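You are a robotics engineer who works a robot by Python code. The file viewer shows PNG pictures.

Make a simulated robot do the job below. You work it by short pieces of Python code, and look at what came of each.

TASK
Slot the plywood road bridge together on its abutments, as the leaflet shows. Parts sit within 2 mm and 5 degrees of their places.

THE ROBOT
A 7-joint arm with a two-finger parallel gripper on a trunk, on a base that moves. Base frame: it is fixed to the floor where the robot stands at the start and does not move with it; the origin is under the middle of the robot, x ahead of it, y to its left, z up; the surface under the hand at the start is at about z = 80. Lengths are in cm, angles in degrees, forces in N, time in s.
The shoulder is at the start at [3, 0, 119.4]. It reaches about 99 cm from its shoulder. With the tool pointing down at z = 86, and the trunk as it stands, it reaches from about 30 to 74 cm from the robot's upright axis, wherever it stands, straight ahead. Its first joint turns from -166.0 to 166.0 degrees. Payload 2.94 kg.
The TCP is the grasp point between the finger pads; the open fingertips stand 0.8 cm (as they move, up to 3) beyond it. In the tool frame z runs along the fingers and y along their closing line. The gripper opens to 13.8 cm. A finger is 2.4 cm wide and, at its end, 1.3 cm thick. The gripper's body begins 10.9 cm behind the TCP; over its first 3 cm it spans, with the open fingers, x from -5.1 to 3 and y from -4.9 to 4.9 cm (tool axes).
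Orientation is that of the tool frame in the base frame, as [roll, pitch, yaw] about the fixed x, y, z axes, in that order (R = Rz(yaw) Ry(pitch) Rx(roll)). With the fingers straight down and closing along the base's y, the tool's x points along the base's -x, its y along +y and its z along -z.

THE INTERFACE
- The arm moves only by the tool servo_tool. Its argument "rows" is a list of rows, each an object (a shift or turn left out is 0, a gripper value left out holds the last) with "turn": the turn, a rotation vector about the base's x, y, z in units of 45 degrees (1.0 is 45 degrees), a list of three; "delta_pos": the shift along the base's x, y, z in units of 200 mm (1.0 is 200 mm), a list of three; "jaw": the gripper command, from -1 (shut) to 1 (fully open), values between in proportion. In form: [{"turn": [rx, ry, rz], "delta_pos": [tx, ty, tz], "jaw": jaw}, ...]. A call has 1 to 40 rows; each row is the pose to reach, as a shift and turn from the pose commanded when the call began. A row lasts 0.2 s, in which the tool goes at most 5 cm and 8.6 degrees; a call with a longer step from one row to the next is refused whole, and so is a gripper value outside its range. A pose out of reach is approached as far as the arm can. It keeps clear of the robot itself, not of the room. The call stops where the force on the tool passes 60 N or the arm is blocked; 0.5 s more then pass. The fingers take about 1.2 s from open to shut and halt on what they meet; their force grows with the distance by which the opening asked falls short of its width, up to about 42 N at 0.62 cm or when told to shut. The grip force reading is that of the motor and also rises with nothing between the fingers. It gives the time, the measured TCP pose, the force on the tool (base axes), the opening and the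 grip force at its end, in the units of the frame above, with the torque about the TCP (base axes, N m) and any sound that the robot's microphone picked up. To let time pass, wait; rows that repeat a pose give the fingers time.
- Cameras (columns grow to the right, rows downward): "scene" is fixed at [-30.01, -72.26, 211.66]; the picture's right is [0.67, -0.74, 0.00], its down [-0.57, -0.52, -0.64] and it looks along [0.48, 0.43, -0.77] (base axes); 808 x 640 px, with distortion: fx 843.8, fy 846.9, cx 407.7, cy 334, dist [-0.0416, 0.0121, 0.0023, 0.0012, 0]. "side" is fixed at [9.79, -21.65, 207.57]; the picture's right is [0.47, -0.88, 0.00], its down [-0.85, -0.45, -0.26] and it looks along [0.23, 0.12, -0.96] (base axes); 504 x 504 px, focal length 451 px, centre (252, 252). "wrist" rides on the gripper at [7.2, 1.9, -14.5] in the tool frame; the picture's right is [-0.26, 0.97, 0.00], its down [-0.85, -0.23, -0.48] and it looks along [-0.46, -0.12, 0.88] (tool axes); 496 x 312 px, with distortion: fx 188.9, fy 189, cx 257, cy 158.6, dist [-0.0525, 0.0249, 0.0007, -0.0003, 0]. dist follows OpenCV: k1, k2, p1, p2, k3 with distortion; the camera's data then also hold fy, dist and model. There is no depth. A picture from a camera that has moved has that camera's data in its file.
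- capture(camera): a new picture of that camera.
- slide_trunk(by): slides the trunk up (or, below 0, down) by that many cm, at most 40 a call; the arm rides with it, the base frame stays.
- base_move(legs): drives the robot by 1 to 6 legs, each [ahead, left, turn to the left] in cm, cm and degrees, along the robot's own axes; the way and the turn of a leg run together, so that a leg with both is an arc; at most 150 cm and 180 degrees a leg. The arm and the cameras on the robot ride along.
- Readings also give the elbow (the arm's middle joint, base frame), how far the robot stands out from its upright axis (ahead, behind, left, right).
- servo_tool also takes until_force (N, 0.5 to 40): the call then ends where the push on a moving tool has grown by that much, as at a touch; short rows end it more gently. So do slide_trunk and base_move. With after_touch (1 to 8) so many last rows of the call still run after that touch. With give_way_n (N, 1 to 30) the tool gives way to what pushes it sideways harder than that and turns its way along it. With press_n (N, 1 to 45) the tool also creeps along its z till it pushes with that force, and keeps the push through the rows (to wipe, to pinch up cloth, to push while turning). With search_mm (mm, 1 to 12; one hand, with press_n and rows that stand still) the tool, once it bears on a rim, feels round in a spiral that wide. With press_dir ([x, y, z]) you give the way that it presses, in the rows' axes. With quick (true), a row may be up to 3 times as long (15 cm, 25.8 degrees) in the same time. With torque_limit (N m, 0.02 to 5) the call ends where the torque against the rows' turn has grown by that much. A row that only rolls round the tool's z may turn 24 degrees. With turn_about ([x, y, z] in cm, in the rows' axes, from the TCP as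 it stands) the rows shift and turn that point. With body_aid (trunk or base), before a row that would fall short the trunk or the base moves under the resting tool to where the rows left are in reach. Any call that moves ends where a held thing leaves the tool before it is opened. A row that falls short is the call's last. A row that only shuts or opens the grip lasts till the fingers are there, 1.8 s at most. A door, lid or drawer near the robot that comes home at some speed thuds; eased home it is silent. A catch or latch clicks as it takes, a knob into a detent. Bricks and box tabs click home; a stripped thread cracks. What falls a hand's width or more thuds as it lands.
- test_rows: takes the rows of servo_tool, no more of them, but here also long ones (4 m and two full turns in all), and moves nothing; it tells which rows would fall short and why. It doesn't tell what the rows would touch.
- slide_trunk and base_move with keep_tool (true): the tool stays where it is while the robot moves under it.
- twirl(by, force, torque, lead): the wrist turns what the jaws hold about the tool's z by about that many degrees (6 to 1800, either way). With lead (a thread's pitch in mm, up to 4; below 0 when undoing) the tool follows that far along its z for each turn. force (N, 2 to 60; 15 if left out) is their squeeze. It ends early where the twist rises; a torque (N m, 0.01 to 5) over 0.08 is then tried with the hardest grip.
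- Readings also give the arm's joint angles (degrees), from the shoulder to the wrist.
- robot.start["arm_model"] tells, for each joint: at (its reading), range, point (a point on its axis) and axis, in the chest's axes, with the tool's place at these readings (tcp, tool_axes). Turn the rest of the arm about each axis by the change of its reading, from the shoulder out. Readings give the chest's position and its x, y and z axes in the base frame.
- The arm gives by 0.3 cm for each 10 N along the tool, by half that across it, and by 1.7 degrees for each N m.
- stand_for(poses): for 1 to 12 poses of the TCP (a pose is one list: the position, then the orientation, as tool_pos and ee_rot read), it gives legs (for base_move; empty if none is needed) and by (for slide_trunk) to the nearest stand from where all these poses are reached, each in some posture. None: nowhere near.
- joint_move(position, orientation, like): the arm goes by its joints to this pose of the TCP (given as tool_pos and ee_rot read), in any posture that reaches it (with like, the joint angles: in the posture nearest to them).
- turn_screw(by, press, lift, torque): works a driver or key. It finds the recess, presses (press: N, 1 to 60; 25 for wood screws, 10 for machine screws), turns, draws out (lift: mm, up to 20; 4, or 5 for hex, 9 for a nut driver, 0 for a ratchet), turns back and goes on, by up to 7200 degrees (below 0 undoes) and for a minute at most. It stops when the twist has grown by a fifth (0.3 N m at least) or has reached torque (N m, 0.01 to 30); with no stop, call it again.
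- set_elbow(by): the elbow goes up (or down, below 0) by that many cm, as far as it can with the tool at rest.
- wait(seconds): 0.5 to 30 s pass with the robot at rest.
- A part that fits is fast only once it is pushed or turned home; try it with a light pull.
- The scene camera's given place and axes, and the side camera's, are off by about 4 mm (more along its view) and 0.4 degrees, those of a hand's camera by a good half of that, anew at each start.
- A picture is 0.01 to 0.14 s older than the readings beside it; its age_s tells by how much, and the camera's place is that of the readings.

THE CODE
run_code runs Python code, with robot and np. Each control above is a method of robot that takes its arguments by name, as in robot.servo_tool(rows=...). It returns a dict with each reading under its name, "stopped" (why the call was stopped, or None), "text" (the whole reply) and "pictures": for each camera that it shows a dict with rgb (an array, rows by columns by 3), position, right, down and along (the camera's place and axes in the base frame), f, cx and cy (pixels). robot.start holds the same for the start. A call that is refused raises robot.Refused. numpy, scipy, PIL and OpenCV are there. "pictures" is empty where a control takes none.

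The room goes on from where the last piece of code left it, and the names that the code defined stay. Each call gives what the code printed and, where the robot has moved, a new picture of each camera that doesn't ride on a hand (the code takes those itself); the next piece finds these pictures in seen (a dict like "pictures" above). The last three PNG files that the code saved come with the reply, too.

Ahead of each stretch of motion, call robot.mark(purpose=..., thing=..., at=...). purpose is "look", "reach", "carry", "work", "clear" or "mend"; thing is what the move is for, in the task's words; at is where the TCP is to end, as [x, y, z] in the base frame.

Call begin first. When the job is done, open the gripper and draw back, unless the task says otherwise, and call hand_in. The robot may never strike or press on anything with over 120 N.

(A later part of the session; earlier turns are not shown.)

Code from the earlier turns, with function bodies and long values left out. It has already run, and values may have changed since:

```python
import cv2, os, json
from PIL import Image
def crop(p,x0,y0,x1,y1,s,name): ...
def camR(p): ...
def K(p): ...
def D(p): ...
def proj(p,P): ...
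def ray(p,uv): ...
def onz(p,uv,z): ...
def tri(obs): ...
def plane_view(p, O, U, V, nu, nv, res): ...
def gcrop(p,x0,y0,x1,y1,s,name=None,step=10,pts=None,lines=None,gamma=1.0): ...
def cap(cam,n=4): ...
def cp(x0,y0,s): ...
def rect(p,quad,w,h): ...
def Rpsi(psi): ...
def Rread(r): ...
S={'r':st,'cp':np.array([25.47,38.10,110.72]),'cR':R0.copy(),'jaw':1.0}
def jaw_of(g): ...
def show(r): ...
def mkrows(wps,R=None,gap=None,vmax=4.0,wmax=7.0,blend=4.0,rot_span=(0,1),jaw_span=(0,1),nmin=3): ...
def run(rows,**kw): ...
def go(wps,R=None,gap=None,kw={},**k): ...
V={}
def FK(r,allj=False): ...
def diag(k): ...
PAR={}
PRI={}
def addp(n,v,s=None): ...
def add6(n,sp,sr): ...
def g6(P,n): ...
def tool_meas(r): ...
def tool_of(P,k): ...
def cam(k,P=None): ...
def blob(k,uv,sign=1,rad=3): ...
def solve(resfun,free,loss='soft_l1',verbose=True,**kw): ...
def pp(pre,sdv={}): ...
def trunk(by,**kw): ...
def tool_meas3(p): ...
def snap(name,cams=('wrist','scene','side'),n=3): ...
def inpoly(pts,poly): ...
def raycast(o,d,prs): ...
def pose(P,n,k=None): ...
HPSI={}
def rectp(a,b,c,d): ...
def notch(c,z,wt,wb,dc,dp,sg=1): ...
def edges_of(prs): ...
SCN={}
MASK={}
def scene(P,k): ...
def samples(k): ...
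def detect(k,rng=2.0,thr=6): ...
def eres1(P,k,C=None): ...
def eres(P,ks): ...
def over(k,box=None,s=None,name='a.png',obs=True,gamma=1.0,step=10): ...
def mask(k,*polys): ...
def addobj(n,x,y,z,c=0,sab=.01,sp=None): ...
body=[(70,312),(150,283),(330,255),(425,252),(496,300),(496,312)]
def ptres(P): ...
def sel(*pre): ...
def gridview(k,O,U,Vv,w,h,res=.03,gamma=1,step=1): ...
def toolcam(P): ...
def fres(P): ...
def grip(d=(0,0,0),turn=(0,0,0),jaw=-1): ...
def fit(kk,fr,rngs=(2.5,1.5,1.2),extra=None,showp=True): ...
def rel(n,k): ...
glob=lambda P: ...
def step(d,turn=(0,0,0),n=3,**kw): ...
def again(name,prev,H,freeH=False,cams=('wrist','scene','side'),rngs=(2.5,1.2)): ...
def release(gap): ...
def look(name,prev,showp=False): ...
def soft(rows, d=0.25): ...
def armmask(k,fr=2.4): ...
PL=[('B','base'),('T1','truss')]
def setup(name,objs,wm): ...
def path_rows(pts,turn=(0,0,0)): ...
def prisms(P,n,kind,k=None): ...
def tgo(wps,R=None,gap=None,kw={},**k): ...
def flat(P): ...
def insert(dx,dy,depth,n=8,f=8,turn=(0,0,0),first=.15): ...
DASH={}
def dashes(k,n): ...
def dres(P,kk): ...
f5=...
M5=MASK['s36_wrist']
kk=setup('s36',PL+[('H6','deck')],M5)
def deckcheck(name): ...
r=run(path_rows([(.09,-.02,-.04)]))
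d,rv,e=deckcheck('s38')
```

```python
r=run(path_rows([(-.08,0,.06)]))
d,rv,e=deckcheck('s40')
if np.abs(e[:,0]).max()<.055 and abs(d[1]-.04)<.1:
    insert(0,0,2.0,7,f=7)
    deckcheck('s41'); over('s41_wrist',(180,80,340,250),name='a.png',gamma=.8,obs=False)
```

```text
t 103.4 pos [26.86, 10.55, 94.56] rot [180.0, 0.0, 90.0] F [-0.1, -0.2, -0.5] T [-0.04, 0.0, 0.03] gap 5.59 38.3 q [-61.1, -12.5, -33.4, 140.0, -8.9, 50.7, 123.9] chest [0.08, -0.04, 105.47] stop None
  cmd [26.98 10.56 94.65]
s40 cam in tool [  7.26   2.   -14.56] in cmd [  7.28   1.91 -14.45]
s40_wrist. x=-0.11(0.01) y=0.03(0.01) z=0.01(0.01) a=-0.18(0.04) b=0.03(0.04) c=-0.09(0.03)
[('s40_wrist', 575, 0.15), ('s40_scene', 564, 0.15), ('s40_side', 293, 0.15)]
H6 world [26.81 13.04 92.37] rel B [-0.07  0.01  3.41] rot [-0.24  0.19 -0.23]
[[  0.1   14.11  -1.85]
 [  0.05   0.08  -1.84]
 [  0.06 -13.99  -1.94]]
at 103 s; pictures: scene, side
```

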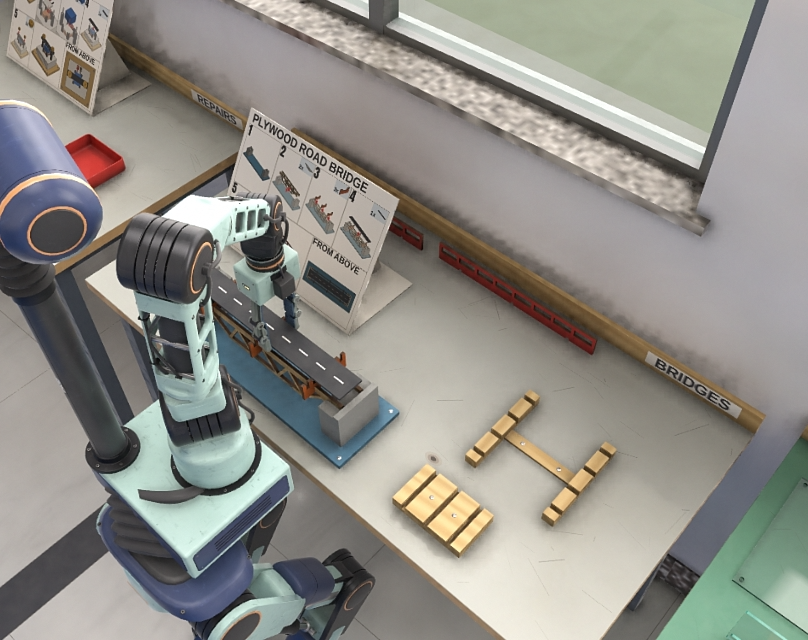

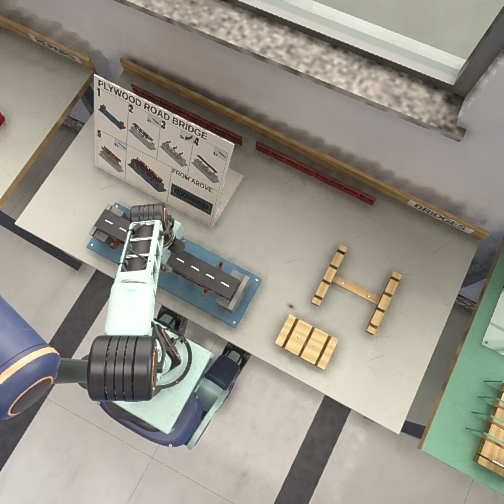

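```python
r=run(path_rows([(.02,.02,-.08),(.035,.03,-.18),(.05,.03,-.3),(.05,.03,-.55),(.05,.03,-.9),(.05,.03,-1.3),(.05,.03,-1.7),(.05,.03,-2.1)]),until_force=7)
deckcheck('s41'); over('s41_wrist',(180,80,340,250),name='a.png',gamma=.8,obs=False);
```

```text
clock: 105.3
tool_pos: [26.83, 10.7, 93.65]
ee_rot: [179.9, -0.5, 89.8]
wrist_force: [0.5, -0.4, -1.4]
wrist_torque: [0.0, 0.02, 0.03]
finger_gap: 5.59
finger_force: 38.3
joint angles: [-60.8, -11.4, -33.9, 141.0, -8.0, 48.4, 122.9]
elbow: [2.51, -5.0, 141.29]
joints allow a turn about the tool's z of: [50.0, -360.0]
trunk travel left (down, up): [-27.6, 17.8]
robot x, y, heading: [0.06, -0.08, -0.1]
stands out: [32.1, 28.3, 28.3, 28.3]
chest position: [0.08, -0.03, 105.47]
chest axes: [[1.0, 0.0, -0.0001], [0.0, 1.0, -0.0001], [0.0001, 0.0001, 1.0]]
stopped in row 7: the force on the tool changed by as much as was asked; the commanded pose now lies on the row's line, as far along as the tool got
t 105.3 pos [26.83, 10.7, 93.65] rot [179.9, -0.5, 89.8] F [0.5, -0.4, -1.4] T [0.0, 0.02, 0.03] gap 5.59 38.3 q [-60.8, -11.4, -33.9, 141.0, -8.0, 48.4, 122.9] chest [0.08, -0.03, 105.47] stop stopped in row 7: the force on the tool changed by as much as was asked; the commanded pose now lies on the row's line, as far along as the tool got
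  cmd [26.83 10.7  93.65]
s41 cam in tool [  7.08   1.95 -14.71] in cmd [  7.08   1.95 -14.71]
s41_wrist. x=-0.06(0.01) y=0.05(0.01) z=-0.04(0.01) a=-0.14(0.04) b=0.02(0.04) c=-0.04(0.03)
[('s41_wrist', 561, 0.23), ('s41_scene', 553, 0.15), ('s41_side', 296, 0.15)]
H6 world [26.85 13.15 91.47] rel B [-0.04  0.12  2.51] rot [ 0.28  0.09 -0.41]
[[  0.01  13.99  -1.08]
 [  0.02  -0.04  -0.94]
 [  0.07 -14.11  -0.91]]
at 105 s; pictures: scene, side, a.png
```

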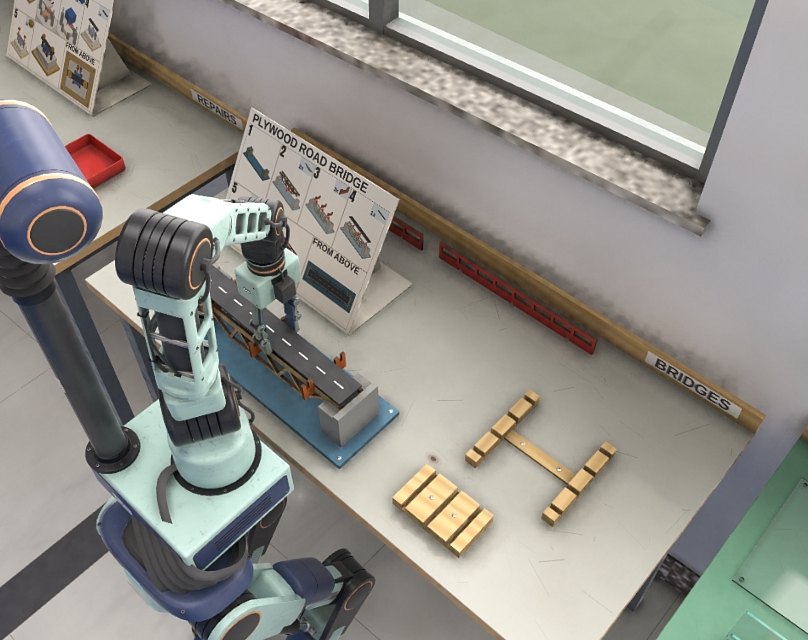

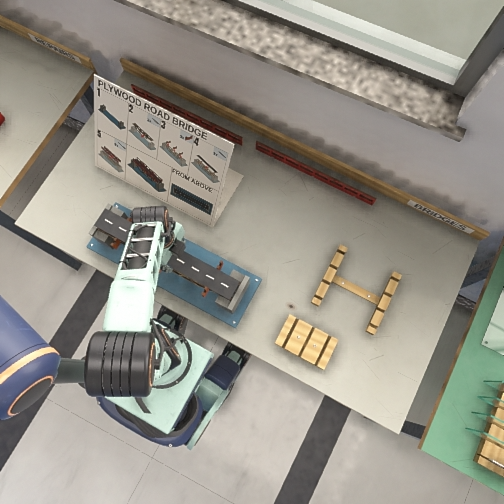

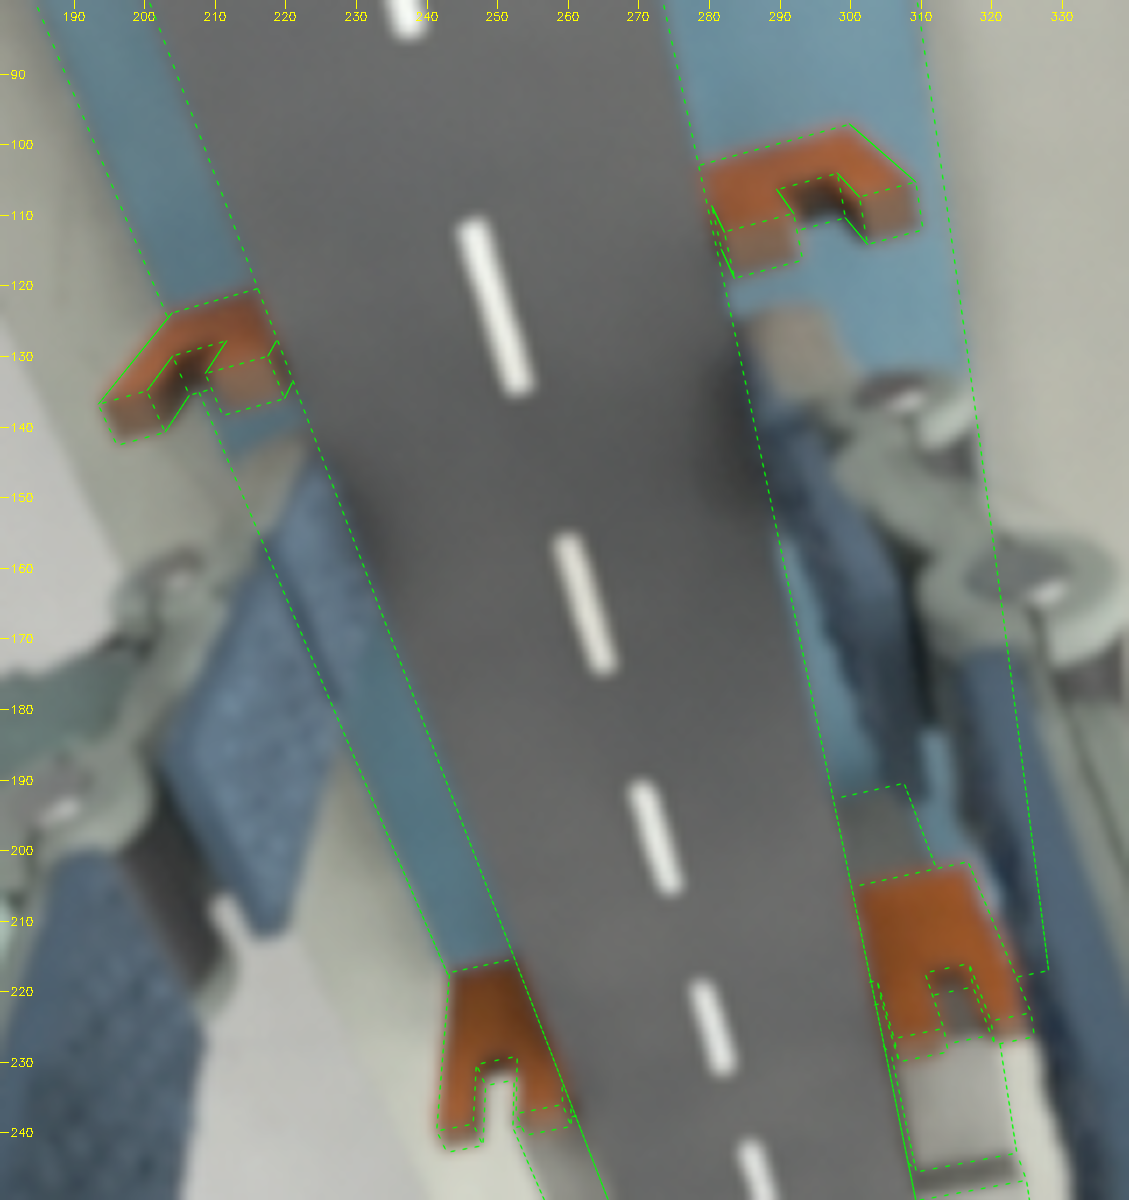

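```python
def deckfree(name,H,src):
    HPSI[H]=-90
    for a,s in zip('xyzabc',(.03,.15,.2,3,.5,.15)): addp(H+'.'+a,PAR[src+'.'+a],s)
    kk=setup(name,PL+[(H,'deck')],M5)
    for it in range(2):
        for k in kk: dashes(k,H)
        fit(kk,sel(name+'_',H+'.'),(2.5,1.2) if it==0 else (1.2,),extra=lambda P:dres(P,kk),showp=it==1)
    d,rv=rel(H,name+'_wrist'); R,t=pose(PAR,H,name+'_wrist'); e=np.array([R.T@(pose(PAR,n)[1]-t) for n in('C1','C2','C3')]); print(e); return d,rv,e
deckfree('s41','H7','H6')
a=gcrop(V['s41_scene'],200,260,380,440,7,'a.png',gamma=.8)
a=gcrop(V['s41_side'],85,195,145,255,11,gamma=.8); b=over('s41_side',(85,195,145,255),11,None,gamma=.8); Image.fromarray(np.hstack([a,b])).save('b.png')
```

```text
H7. x=-0.00(0.01) y=2.45(0.01) z=-2.11(0.02) a=1.67(0.09) b=0.51(0.39) c=-0.10(0.03)
s41_wrist. x=-0.05(0.01) y=0.07(0.01) z=-0.00(0.01) a=-0.16(0.04) b=0.04(0.04) c=-0.01(0.03)
[('s41_wrist', 593, 0.14), ('s41_scene', 547, 0.15), ('s41_side', 297, 0.15)]
H7 world [26.85 13.17 91.59] rel B [-0.03  0.14  2.63] rot [ 1.98  0.38 -0.38]
[[  0.03  13.92  -1.61]
 [  0.02  -0.09  -1.06]
 [  0.06 -14.16  -0.61]]
at 105 s; pictures: a.png, b.png
```

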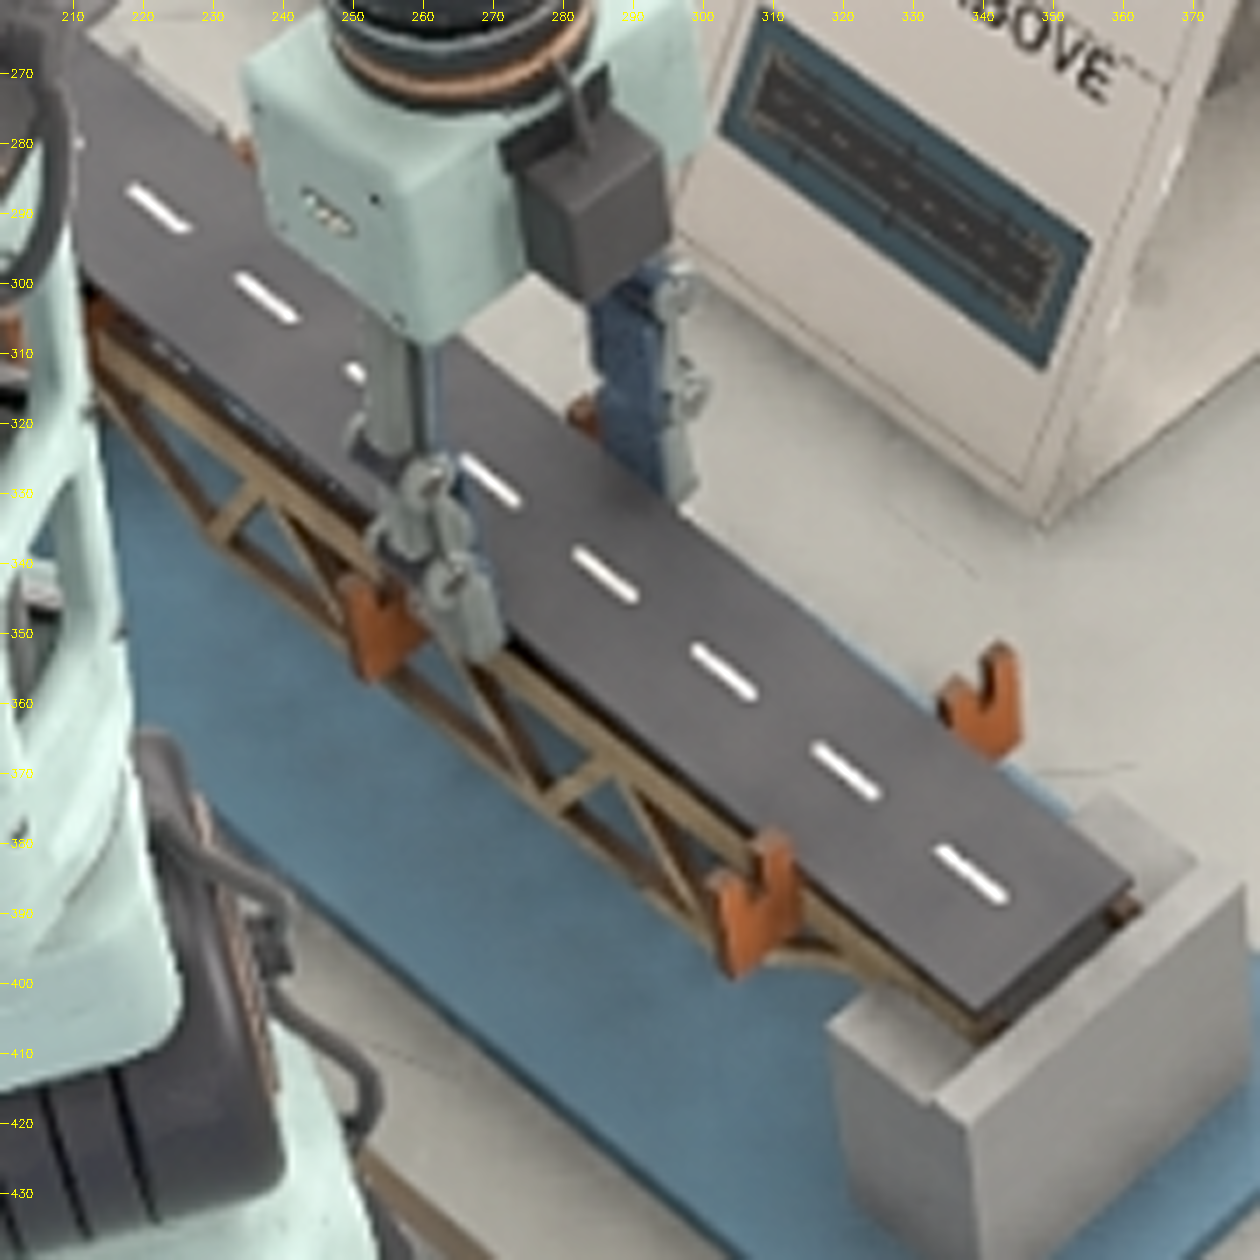

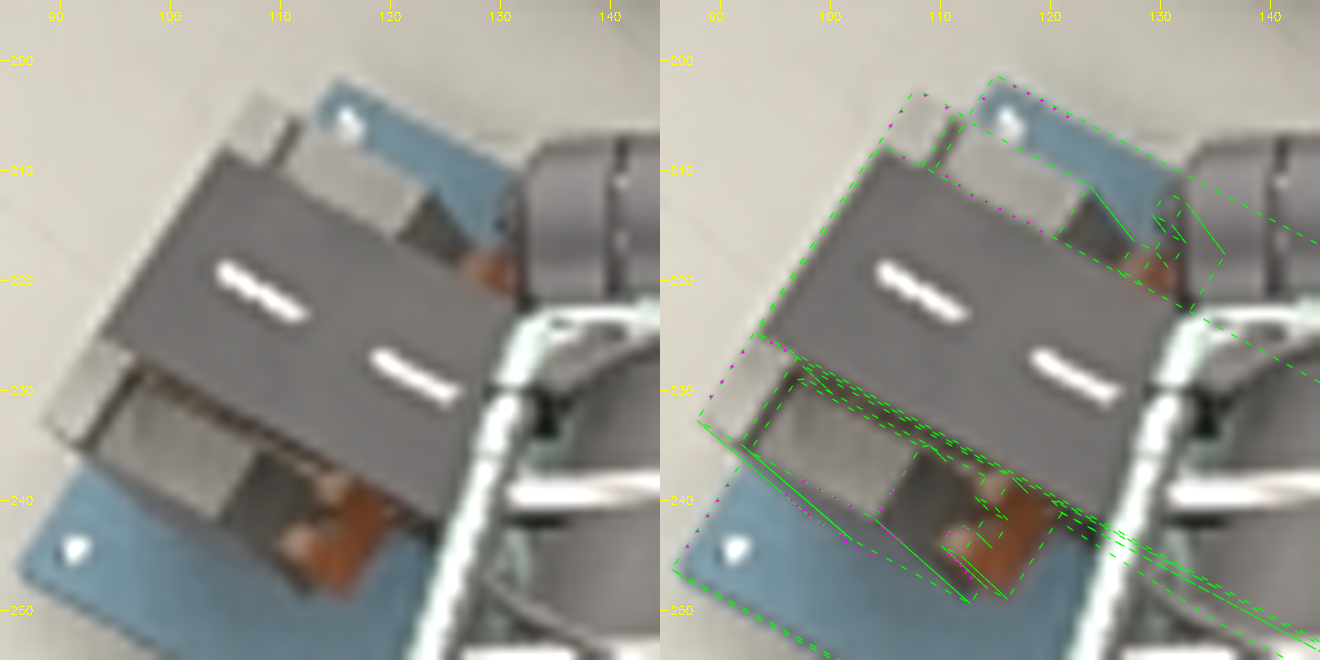

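```python
rows=[{'delta_pos':[.0,.03/20*u,-.43/20*u],'turn':[-1.9/45*u,0,0]} for u in(.25,.5,.75,1)]
r=run(rows,until_force=6,torque_limit=.2)
deckfree_prev='H7'
snap('s42'); deckfree('s42','H8','H7');
```

```text
t 106.6 pos [26.84, 10.69, 93.37] rot [180.0, 2.1, 90.1] F [-0.5, 0.3, -0.5] T [-0.01, -0.01, -0.01] gap 5.59 37.8 q [-61.0, -9.3, -32.6, 140.2, -9.0, 49.0, 124.9] chest [0.07, -0.05, 105.48] stop None
  cmd [26.83 10.73 93.22]
s42 cam in tool [  7.12   2.04 -14.62] in cmd [  7.27   2.04 -14.68]
H8. x=0.01(0.01) y=2.45(0.01) z=-2.08(0.02) a=1.73(0.08) b=0.44(0.39) c=-0.09(0.03)
s42_wrist. x=-0.06(0.01) y=0.07(0.01) z=-0.03(0.01) a=-0.21(0.04) b=-0.14(0.04) c=0.02(0.03)
[('s42_wrist', 619, 0.15), ('s42_scene', 626, 0.15), ('s42_side', 309, 0.15)]
H8 world [26.9  13.09 91.17] rel B [0.02 0.06 2.21] rot [-0.57  0.3  -0.2 ]
[[  0.01  14.06  -0.57]
 [ -0.04   0.03  -0.65]
 [ -0.04 -14.04  -0.82]]
at 107 s; pictures: scene, side
```

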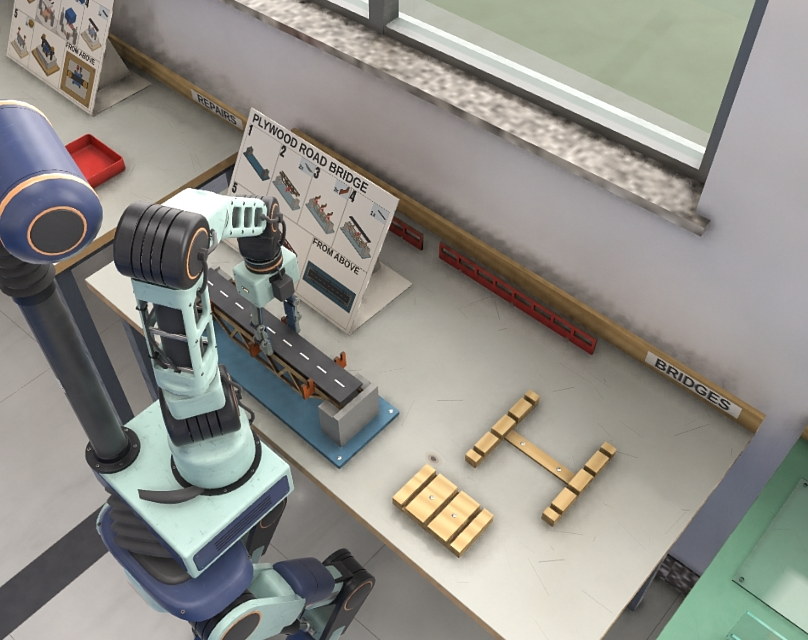

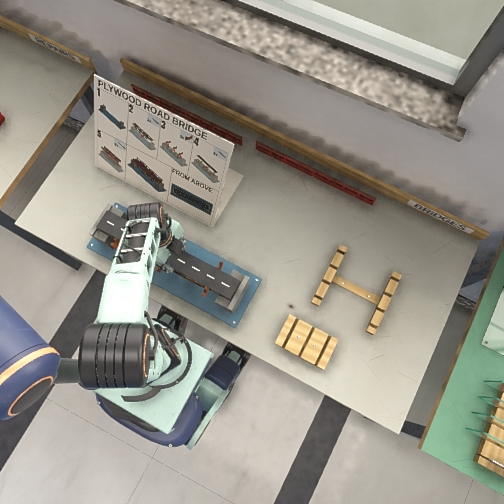

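```python
r=run(path_rows([(0,0,-.15),(0,0,-.3),(0,0,-.5),(0,0,-.7),(0,0,-.9)],turn=(.3,0,0)),until_force=8)
snap('s43'); deckfree('s43','H9','H8'); gcrop(V['s43_scene'],200,260,380,440,7,'a.png',gamma=.8);
```

```text
clock: 107.8
tool_pos: [27.04, 10.84, 93.27]
ee_rot: [-179.9, 1.8, 90.1]
wrist_force: [0.3, -1.1, -1.0]
wrist_torque: [-0.04, 0.03, -0.01]
finger_gap: 5.59
finger_force: 37.8
joint angles: [-60.8, -9.0, -32.7, 140.4, -8.6, 48.4, 124.2]
elbow: [3.46, -3.24, 141.36]
joints allow a turn about the tool's z of: [50.0, -360.0]
trunk travel left (down, up): [-27.6, 17.8]
robot x, y, heading: [0.06, -0.08, -0.1]
stands out: [32.3, 28.3, 28.3, 28.3]
chest position: [0.08, -0.03, 105.47]
chest axes: [[1.0, 0.0, 0.0], [0.0, 1.0, -0.0001], [0.0, 0.0001, 1.0]]
stopped in row 4: the force on the tool changed by as much as was asked; the commanded pose now lies on the row's line, as far along as the tool got
t 107.8 pos [27.04, 10.84, 93.27] rot [-179.9, 1.8, 90.1] F [0.3, -1.1, -1.0] T [-0.04, 0.03, -0.01] gap 5.59 37.8 q [-60.8, -9.0, -32.7, 140.4, -8.6, 48.4, 124.2] chest [0.08, -0.03, 105.47] stop stopped in row 4: the force on the tool changed by as much as was asked; the commanded pose now lies on the row's line, as far along as the tool got
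  cmd [27.04 10.84 93.27]
s43 cam in tool [  7.16   1.93 -14.45] in cmd [  7.16   1.93 -14.45]
H9. x=0.01(0.01) y=2.45(0.01) z=-2.07(0.02) a=1.79(0.07) b=0.20(0.39) c=-0.12(0.03)
s43_wrist. x=-0.15(0.01) y=-0.01(0.01) z=-0.03(0.01) a=-0.13(0.04) b=-0.23(0.04) c=-0.02(0.03)
[('s43_wrist', 628, 0.15), ('s43_scene', 546, 0.15), ('s43_side', 308, 0.15)]
H9 world [26.92 13.14 90.99] rel B [0.03 0.1  2.03] rot [-0.19  0.05 -0.16]
[[  0.    14.01  -0.49]
 [ -0.06  -0.02  -0.47]
 [ -0.06 -14.09  -0.55]]
at 108 s; pictures: scene, side, a.png
```

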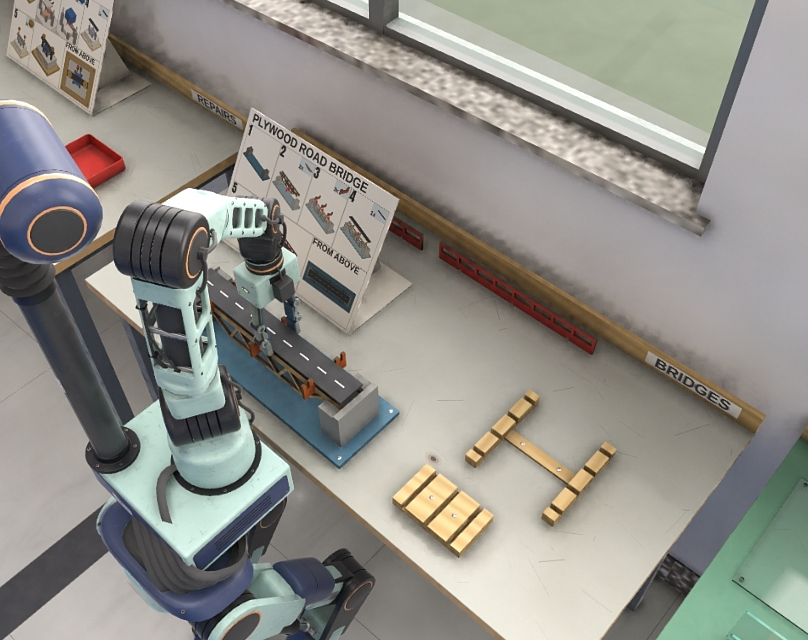

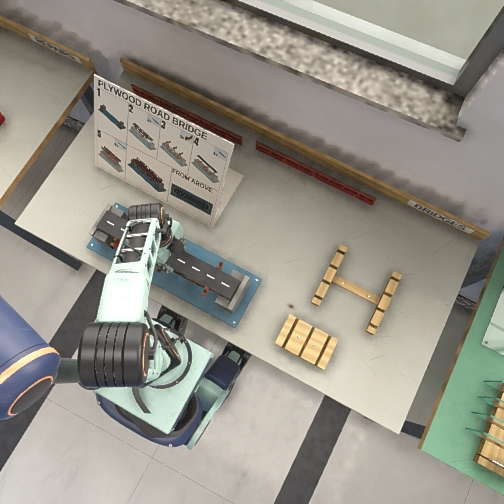

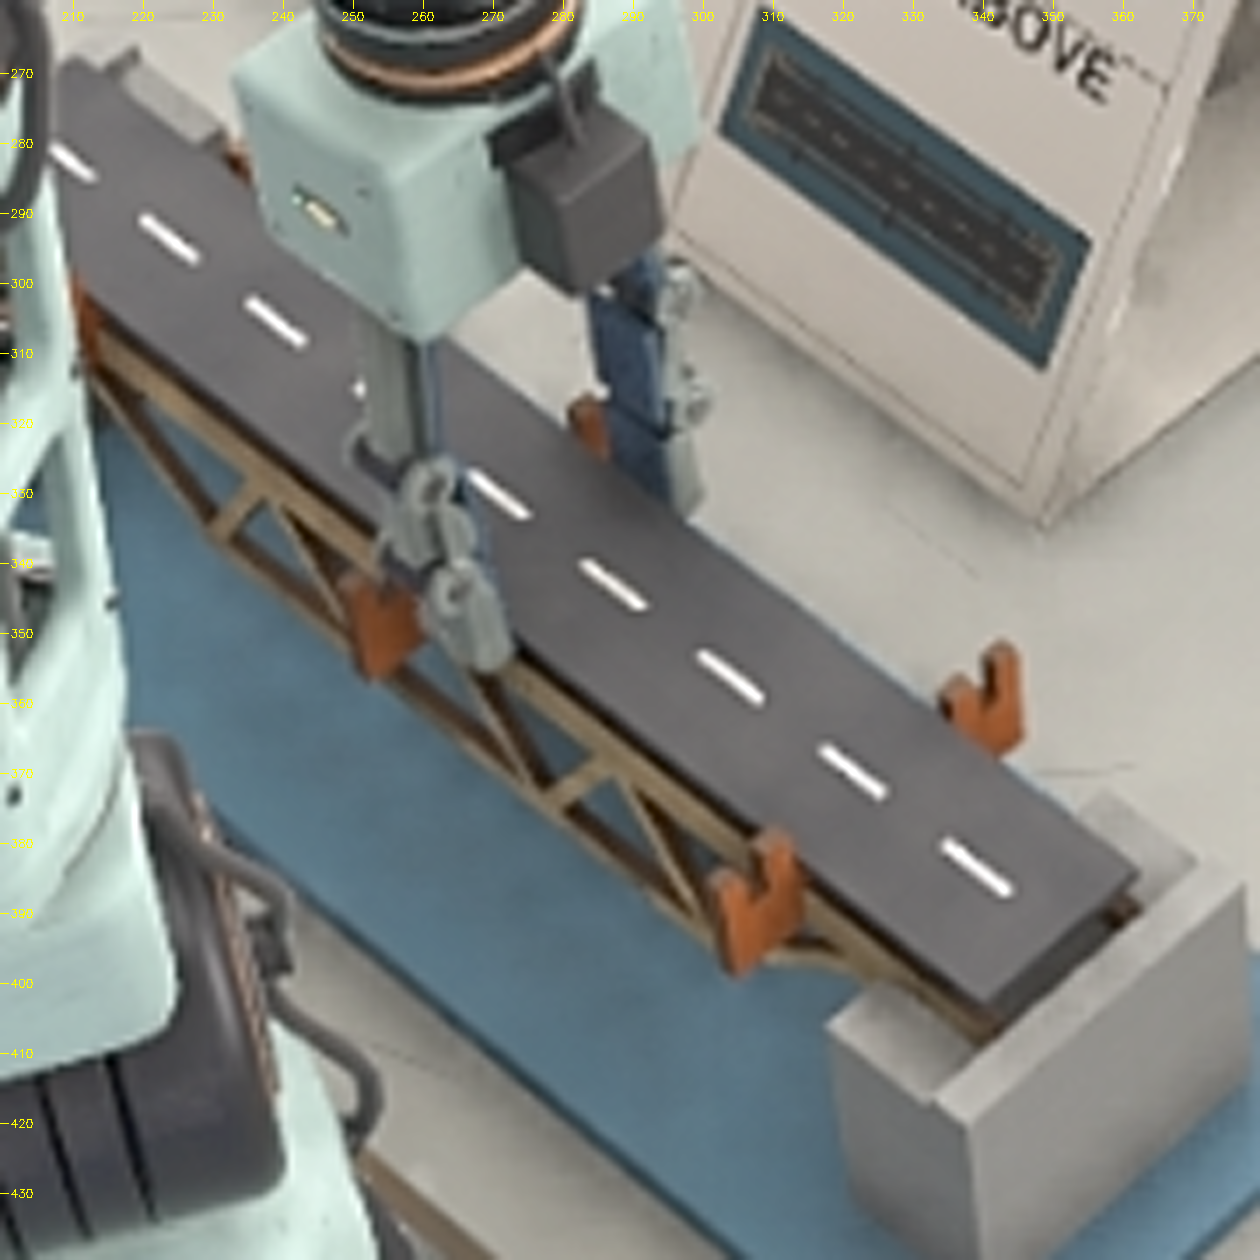

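```python
r=run(path_rows([(0,-.06,0)]))
snap('s44'); d,rv,e=deckfree('s44','H10','H9')
SCN['s35_wrist']=[('H6','deck'),('R1','rail')]; MASK['s35_wrist']=M5
for a in 'xyzabc': PAR['s35_wrist.'+a]=PAR['s34_wrist.'+a]
V['s35_wrist']['tm']=V['s34_wrist']['tm']
PRI['rail.t']=(.8,.2); PAR['rail.t']=.8; PAR['R1.x']+=.1
SCN['s44_side']=SCN['s44_side']+[('R1','rail')]
V['r2_side']=V['s0_side']; SCN['r2_side']=[('R2','rail')]; mask('r2_side',[(94,74),(234,144),(213,227),(95,166)]); MASK['r2_side']=cv2.erode(MASK['r2_side'],np.ones((3,3),np.uint8))
V['r2_scene']=V['s0_scene']; SCN['r2_scene']=[('R2','rail')]; mask('r2_scene',[(200,80),(251,107),(399,199),(349,334),(200,236)])
PRI['R2.z']=(83.9,.03); PAR['R2.z']=83.9
kr=['s33_wrist','s34_wrist','s31_scene','s31_side','s11_wrist','s12_wrist','s3_wrist','s2_wrist','r2_side','r2_scene']
fit(kr,sel('R1.','rail.','R2.'))
a=over('s34_wrist',(325,0,400,120),8,None,gamma=.6); b=over('s11_wrist',(375,0,450,120),8,None,gamma=.6); Image.fromarray(np.hstack([a,b])).save('a.png')
over('r2_side',(120,70,260,160),name='b.png',gamma=.7)
print('table corner',onz(cam('s0_scene'),[(86,278)],80))
for z in(75,60,40): print(z,onz(cam('s31_scene'),[(135,325),(150,365),(160,395)],z))
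gcrop(V['s31_scene'],0,230,220,450,5,'c.png',gamma=.7);
```

```text
t 108.1 pos [27.05, 10.83, 93.27] rot [180.0, 1.8, 90.1] F [-0.3, -0.1, 0.2] T [-0.08, 0.0, 0.04] gap 5.59 38.0 q [-60.8, -9.0, -32.7, 140.4, -8.6, 48.4, 124.3] chest [0.08, -0.04, 105.47] stop None
  cmd [27.04 10.78 93.27]
s44 cam in tool [  7.16   1.95 -14.44] in cmd [  7.21   1.94 -14.45]
H10. x=0.01(0.01) y=2.46(0.01) z=-2.07(0.02) a=1.75(0.07) b=0.12(0.39) c=-0.12(0.03)
s44_wrist. x=-0.16(0.01) y=-0.01(0.01) z=-0.03(0.01) a=-0.12(0.04) b=-0.20(0.04) c=-0.00(0.03)
[('s44_wrist', 622, 0.15), ('s44_scene', 547, 0.15), ('s44_side', 307, 0.15)]
H10 world [26.92 13.14 90.99] rel B [0.04 0.11 2.03] rot [-0.22 -0.05 -0.19]
[[ -0.01  14.01  -0.48]
 [ -0.06  -0.02  -0.47]
 [ -0.06 -14.1   -0.56]]
R1. x=71.27(0.02) y=-10.63(0.01) z=83.20(0.06) a=0.00(0.01) b=0.00(0.01) c=0.12(0.02)
R2. x=69.84(0.04) y=33.81(0.04) z=83.89(0.03) a=-0.00(0.01) b=0.00(0.01) c=0.11(0.11)
rail. l=19.97(0.01) h=3.31(0.06) t=1.17(0.03) nw=0.51(0.03) nb=0.35(0.02) nd=0.58(0.02)
[('s33_wrist', 322, 0.15), ('s34_wrist', 335, 0.25), ('s31_scene', 1407, 0.15), ('s31_side', 761, 0.15), ('s11_wrist', 827, 0.15), ('s12_wrist', 644, 0.15), ('s3_wrist', 903, 0.15), ('s2_wrist', 826, 0.15), ('r2_side', 89, 0.06), ('r2_scene', 55, 0.56)]
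table corner [[15.19 61.21 80.  ]]
75 [[16.14 46.9  75.  ]
 [11.83 35.88 75.  ]
 [ 8.64 28.34 75.  ]]
60 [[21.23 60.05 60.  ]
 [16.45 47.81 60.  ]
 [12.91 39.44 60.  ]]
40 [[28.02 77.58 40.  ]
 [22.6  63.72 40.  ]
 [18.59 54.24 40.  ]]
at 108 s; pictures: scene, side, a.png, b.png, c.png
```

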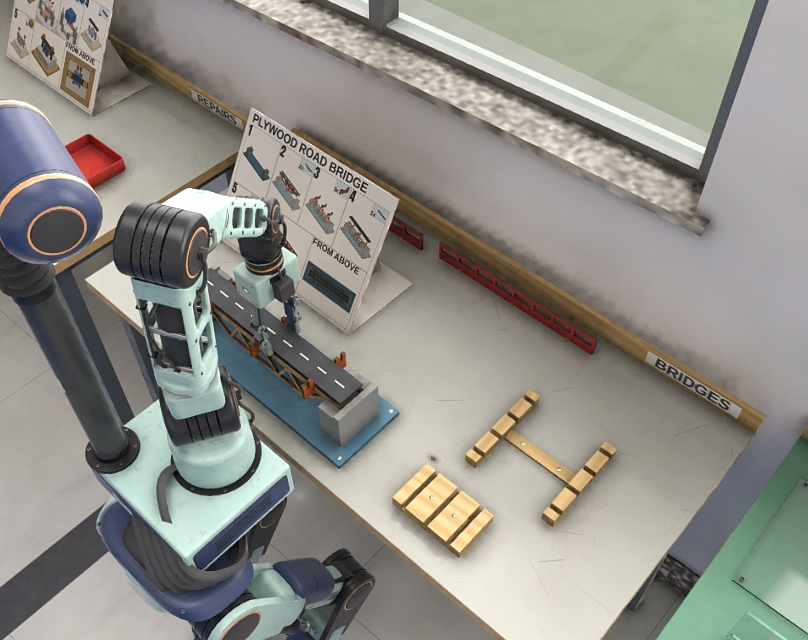

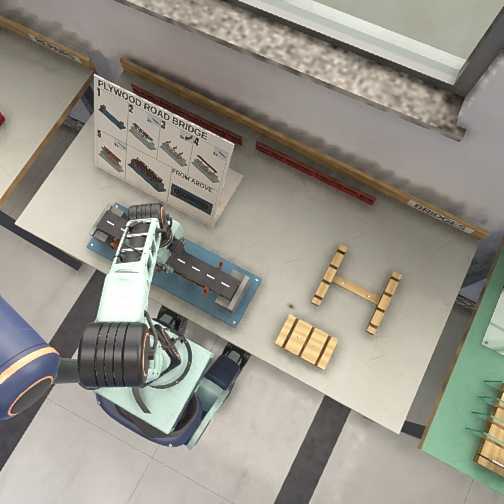

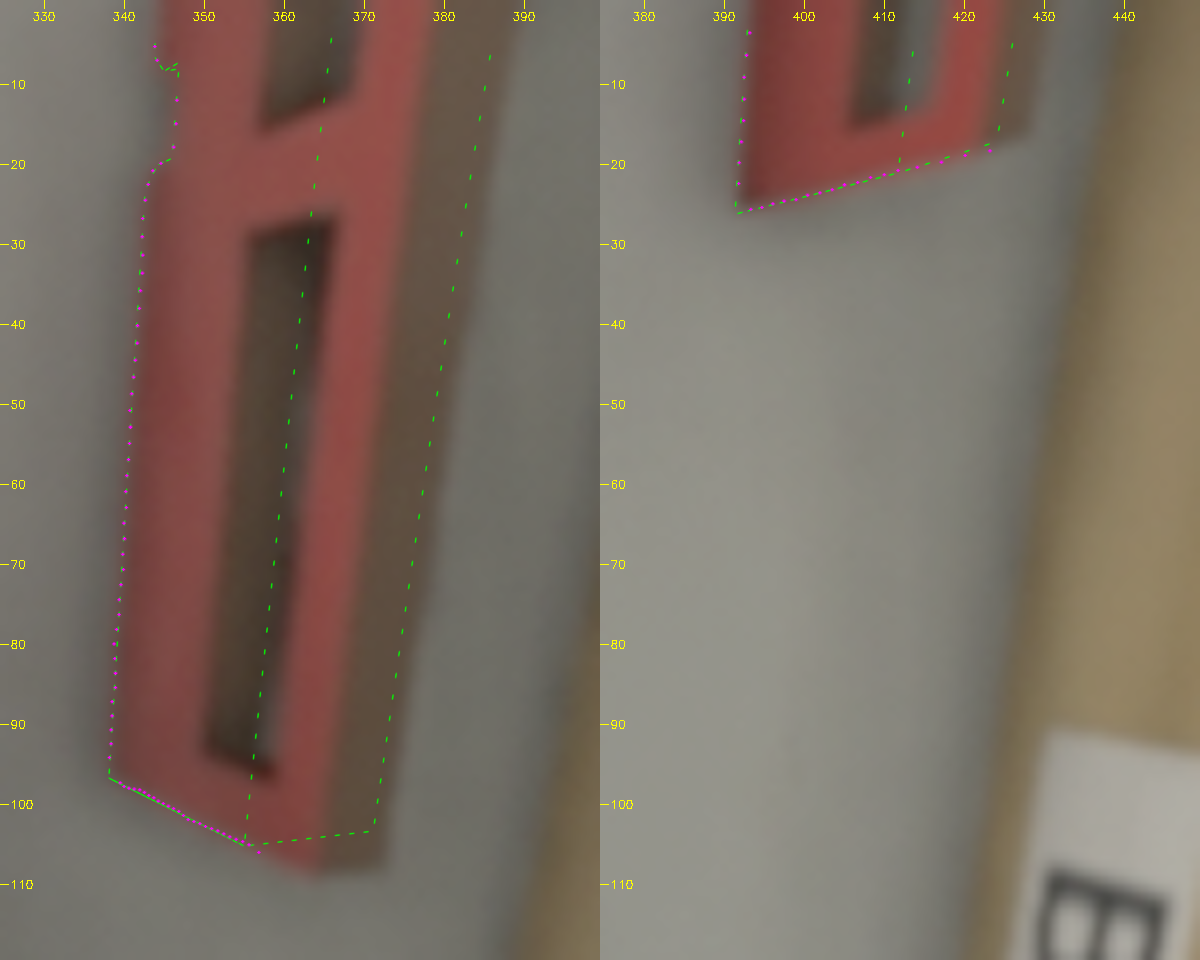

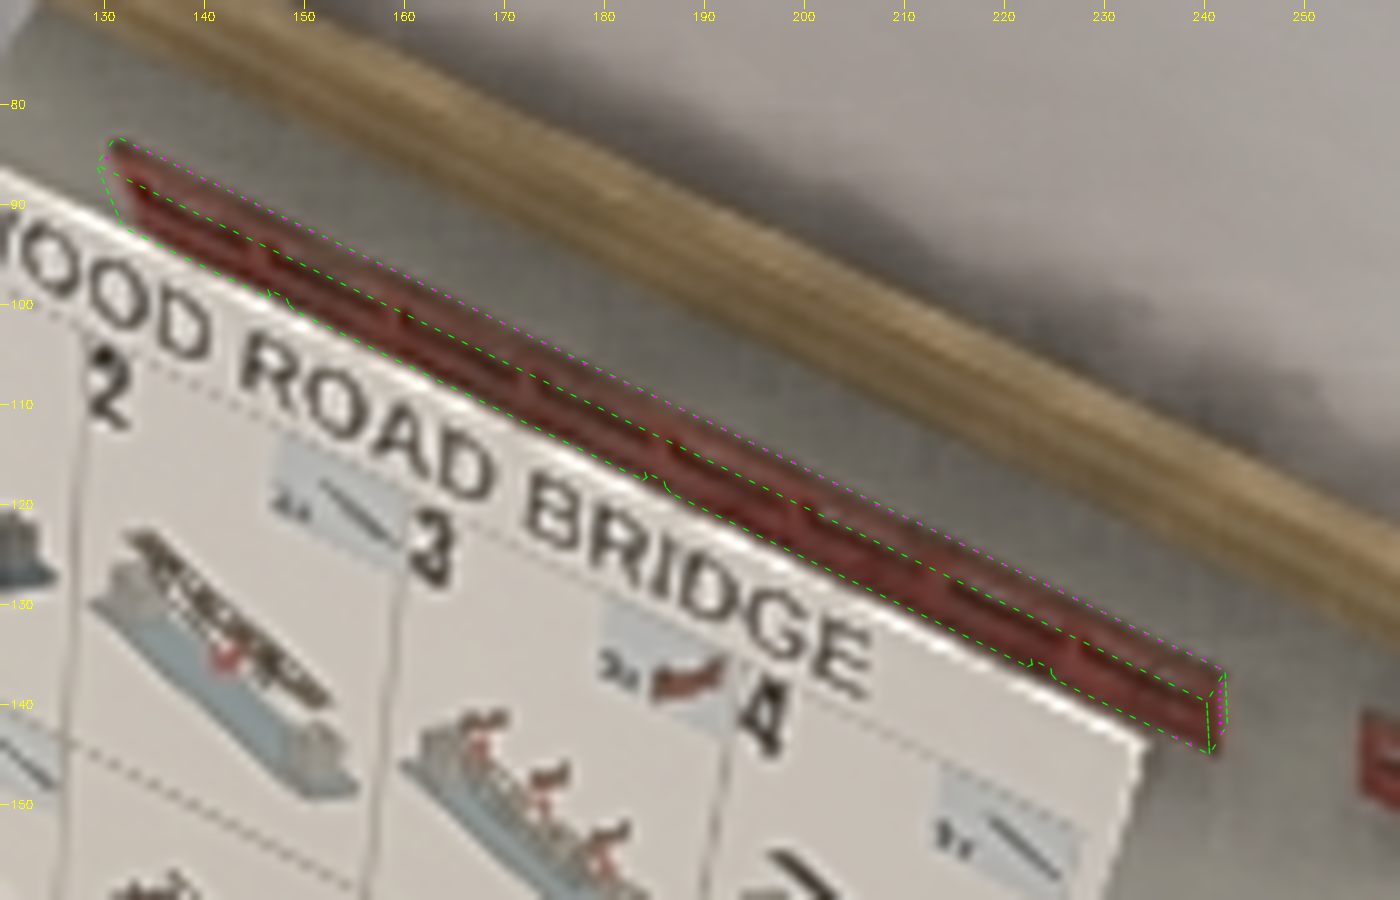

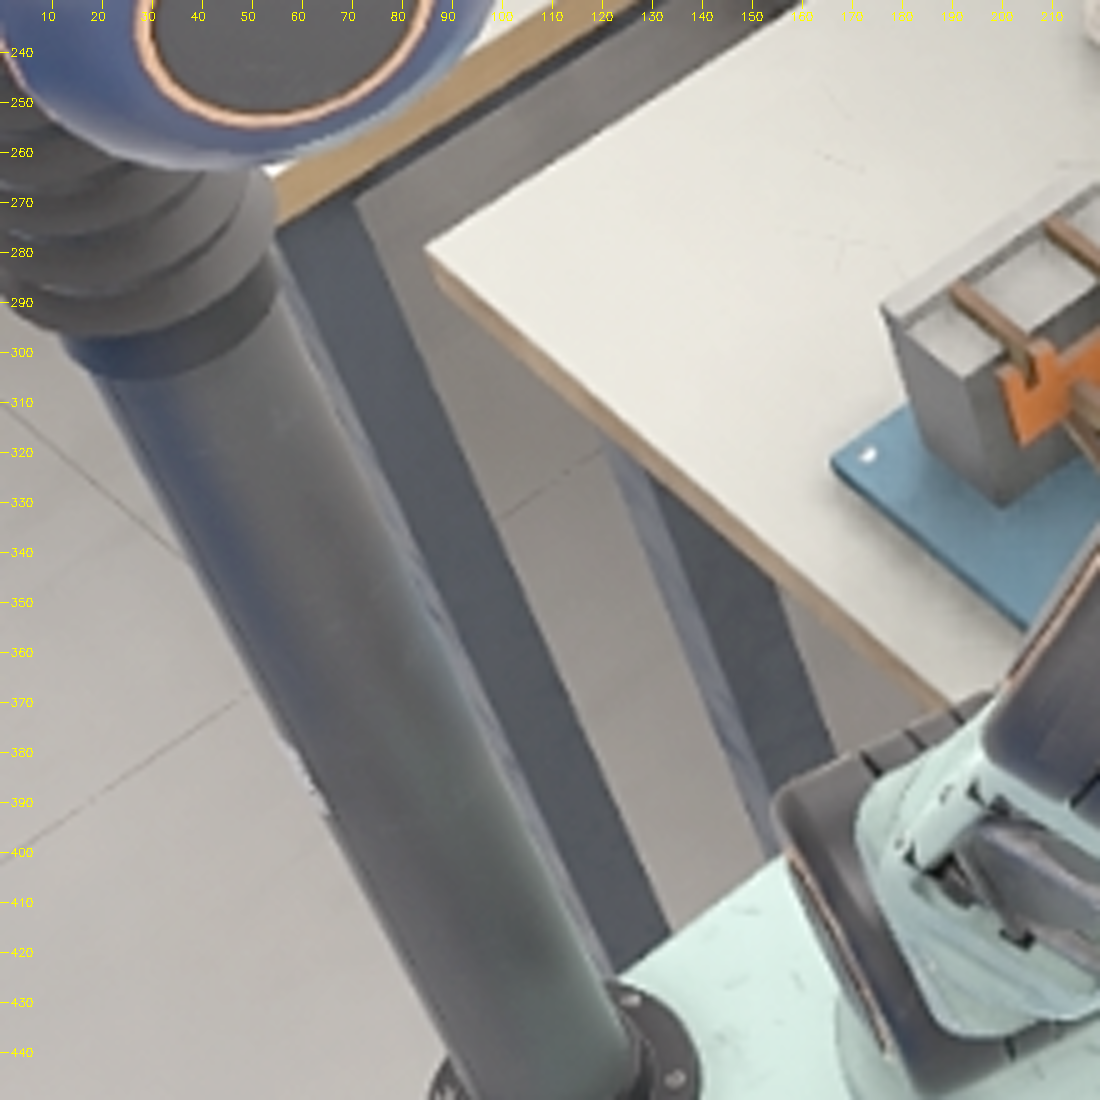

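```python
r=run(path_rows([(-.02,-.08,.02)]))
snap('s45'); d,rv,e=deckfree('s45','H11','H10')
for a,b in(((364.3,109.3),(421.5,18.3)),((372.5,108.3),(428,16.5)),((338,96.5),(391.5,26))): print(tri([(cam('s34_wrist'),a),(cam('s11_wrist'),b)]))
```

```text
t 108.6 pos [26.96, 10.74, 93.12] rot [180.0, 1.8, 90.1] F [-0.4, -0.1, -0.2] T [-0.06, 0.01, 0.03] gap 5.59 37.6 q [-60.7, -9.2, -32.6, 140.6, -8.7, 48.4, 124.4] chest [0.08, -0.04, 105.48] stop None
  cmd [27.02 10.7  93.29]
s45 cam in tool [  6.94   1.95 -14.55] in cmd [  6.99   1.87 -14.39]
H11. x=0.00(0.01) y=2.44(0.01) z=-2.08(0.02) a=1.78(0.07) b=0.08(0.39) c=-0.11(0.03)
s45_wrist. x=-0.12(0.01) y=0.05(0.01) z=0.02(0.01) a=-0.17(0.04) b=-0.18(0.04) c=0.01(0.03)
[('s45_wrist', 592, 0.16), ('s45_scene', 547, 0.15), ('s45_side', 309, 0.15)]
H11 world [26.86 13.05 90.98] rel B [-0.03  0.02  2.02] rot [-0.22 -0.06 -0.18]
[[  0.05  14.09  -0.47]
 [  0.     0.07  -0.46]
 [  0.   -14.01  -0.55]]
(array([ 70.78, -30.59,  84.42]), [array([-0.26, -0.16]), array([0.22, 0.05])])
(array([ 71.36, -30.61,  84.39]), [array([-0.04, -0.02]), array([0.03, 0.01])])
(array([ 70.7 , -30.57,  79.95]), [array([0.06, 0.06]), array([-0.05, -0.03])])
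at 109 s; pictures: scene, side
```

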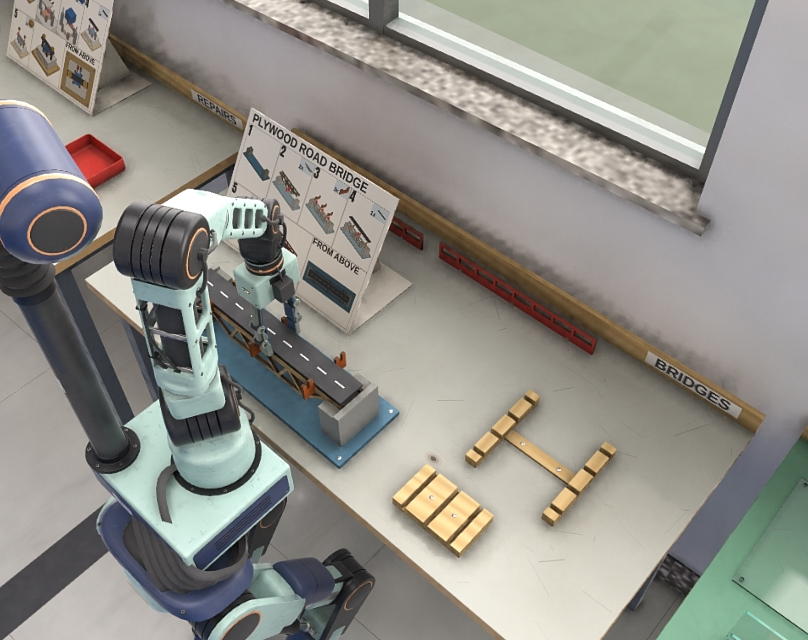

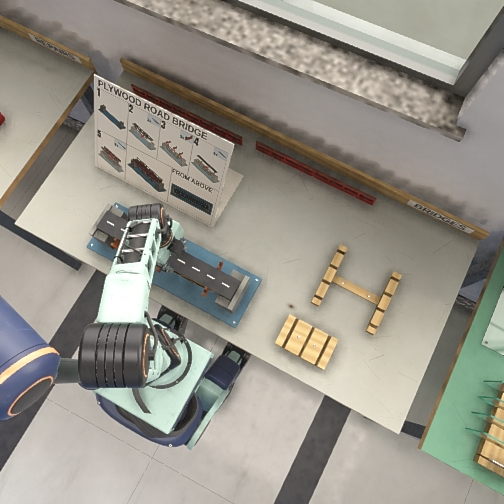

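```python
for a,(v,s) in dict(h=(4.45,.05),t=(.6,.01)).items(): addp('rail.'+a,v,s)
addobj('R1',71.03,-10.62,84.4,.08); addobj('R2',70.1,33.7,84.4,.1); PRI['R1.z']=(84.4,.04); PRI['R2.z']=(84.4,.04)
robot.mark(purpose='clear',thing='road deck',at=[27,10.7,98])
release(7.4)
robot.mark(purpose='reach',thing='first railing',at=[71.03,-10.62,85.6])
r=tgo([(27.0,10.75,99),(46,-8.5,98),(71.05,-10.6,92.5),(71.05,-10.6,89.2)],Rpsi(-89.92),gap=2.6,blend=[3,8,2.5],rot_span=(.1,.9),jaw_span=(.2,.8))
if r:
    p=snap('s46'); diag('s46_wrist'); print(S['r']['elbow']); gcrop(p,0,0,496,312,2.8,'a.png',step=20); gcrop(V['s46_scene'],160,250,410,475,5.5,'b.png');
```

```text
t 110.0 pos [26.95, 10.72, 93.12] rot [180.0, 1.9, 90.1] F [0.7, -0.6, 0.1] T [-0.03, -0.02, 0.0] gap 7.36 0.2 q [-60.7, -9.2, -32.6, 140.6, -8.7, 48.4, 124.4] chest [0.08, -0.04, 105.48] stop None
  cmd [27.02 10.7  93.29]
19 every row is in reach
t 114.1 pos [70.95, -10.72, 89.02] rot [179.9, -0.3, 90.0] F [-0.3, -0.9, -0.1] T [-0.03, -0.01, 0.01] gap 2.64 0.1 q [-1.6, 66.9, -37.3, 35.7, 34.3, 83.9, 70.6] chest [0.08, -0.04, 105.47] stop None
  cmd [ 71.05 -10.6   89.2 ]
s46 cam in tool [  7.05   1.97 -14.59] in cmd [  6.85   1.85 -14.45]
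s46_wrist FK [ 71.06 -10.8   88.9 ] read [70.95, -10.72, 89.02] cmd [ 71.05 -10.6   89.2 ] fromcam [ 71.   -10.92  89.13] | rot err FK [0.23 0.05 0.06] read [ 0.3  -0.1  -0.08] cam [ 0.12 -0.    0.01]
[37.29, -1.19, 116.97]
at 114 s; pictures: scene, side, a.png, b.png
```

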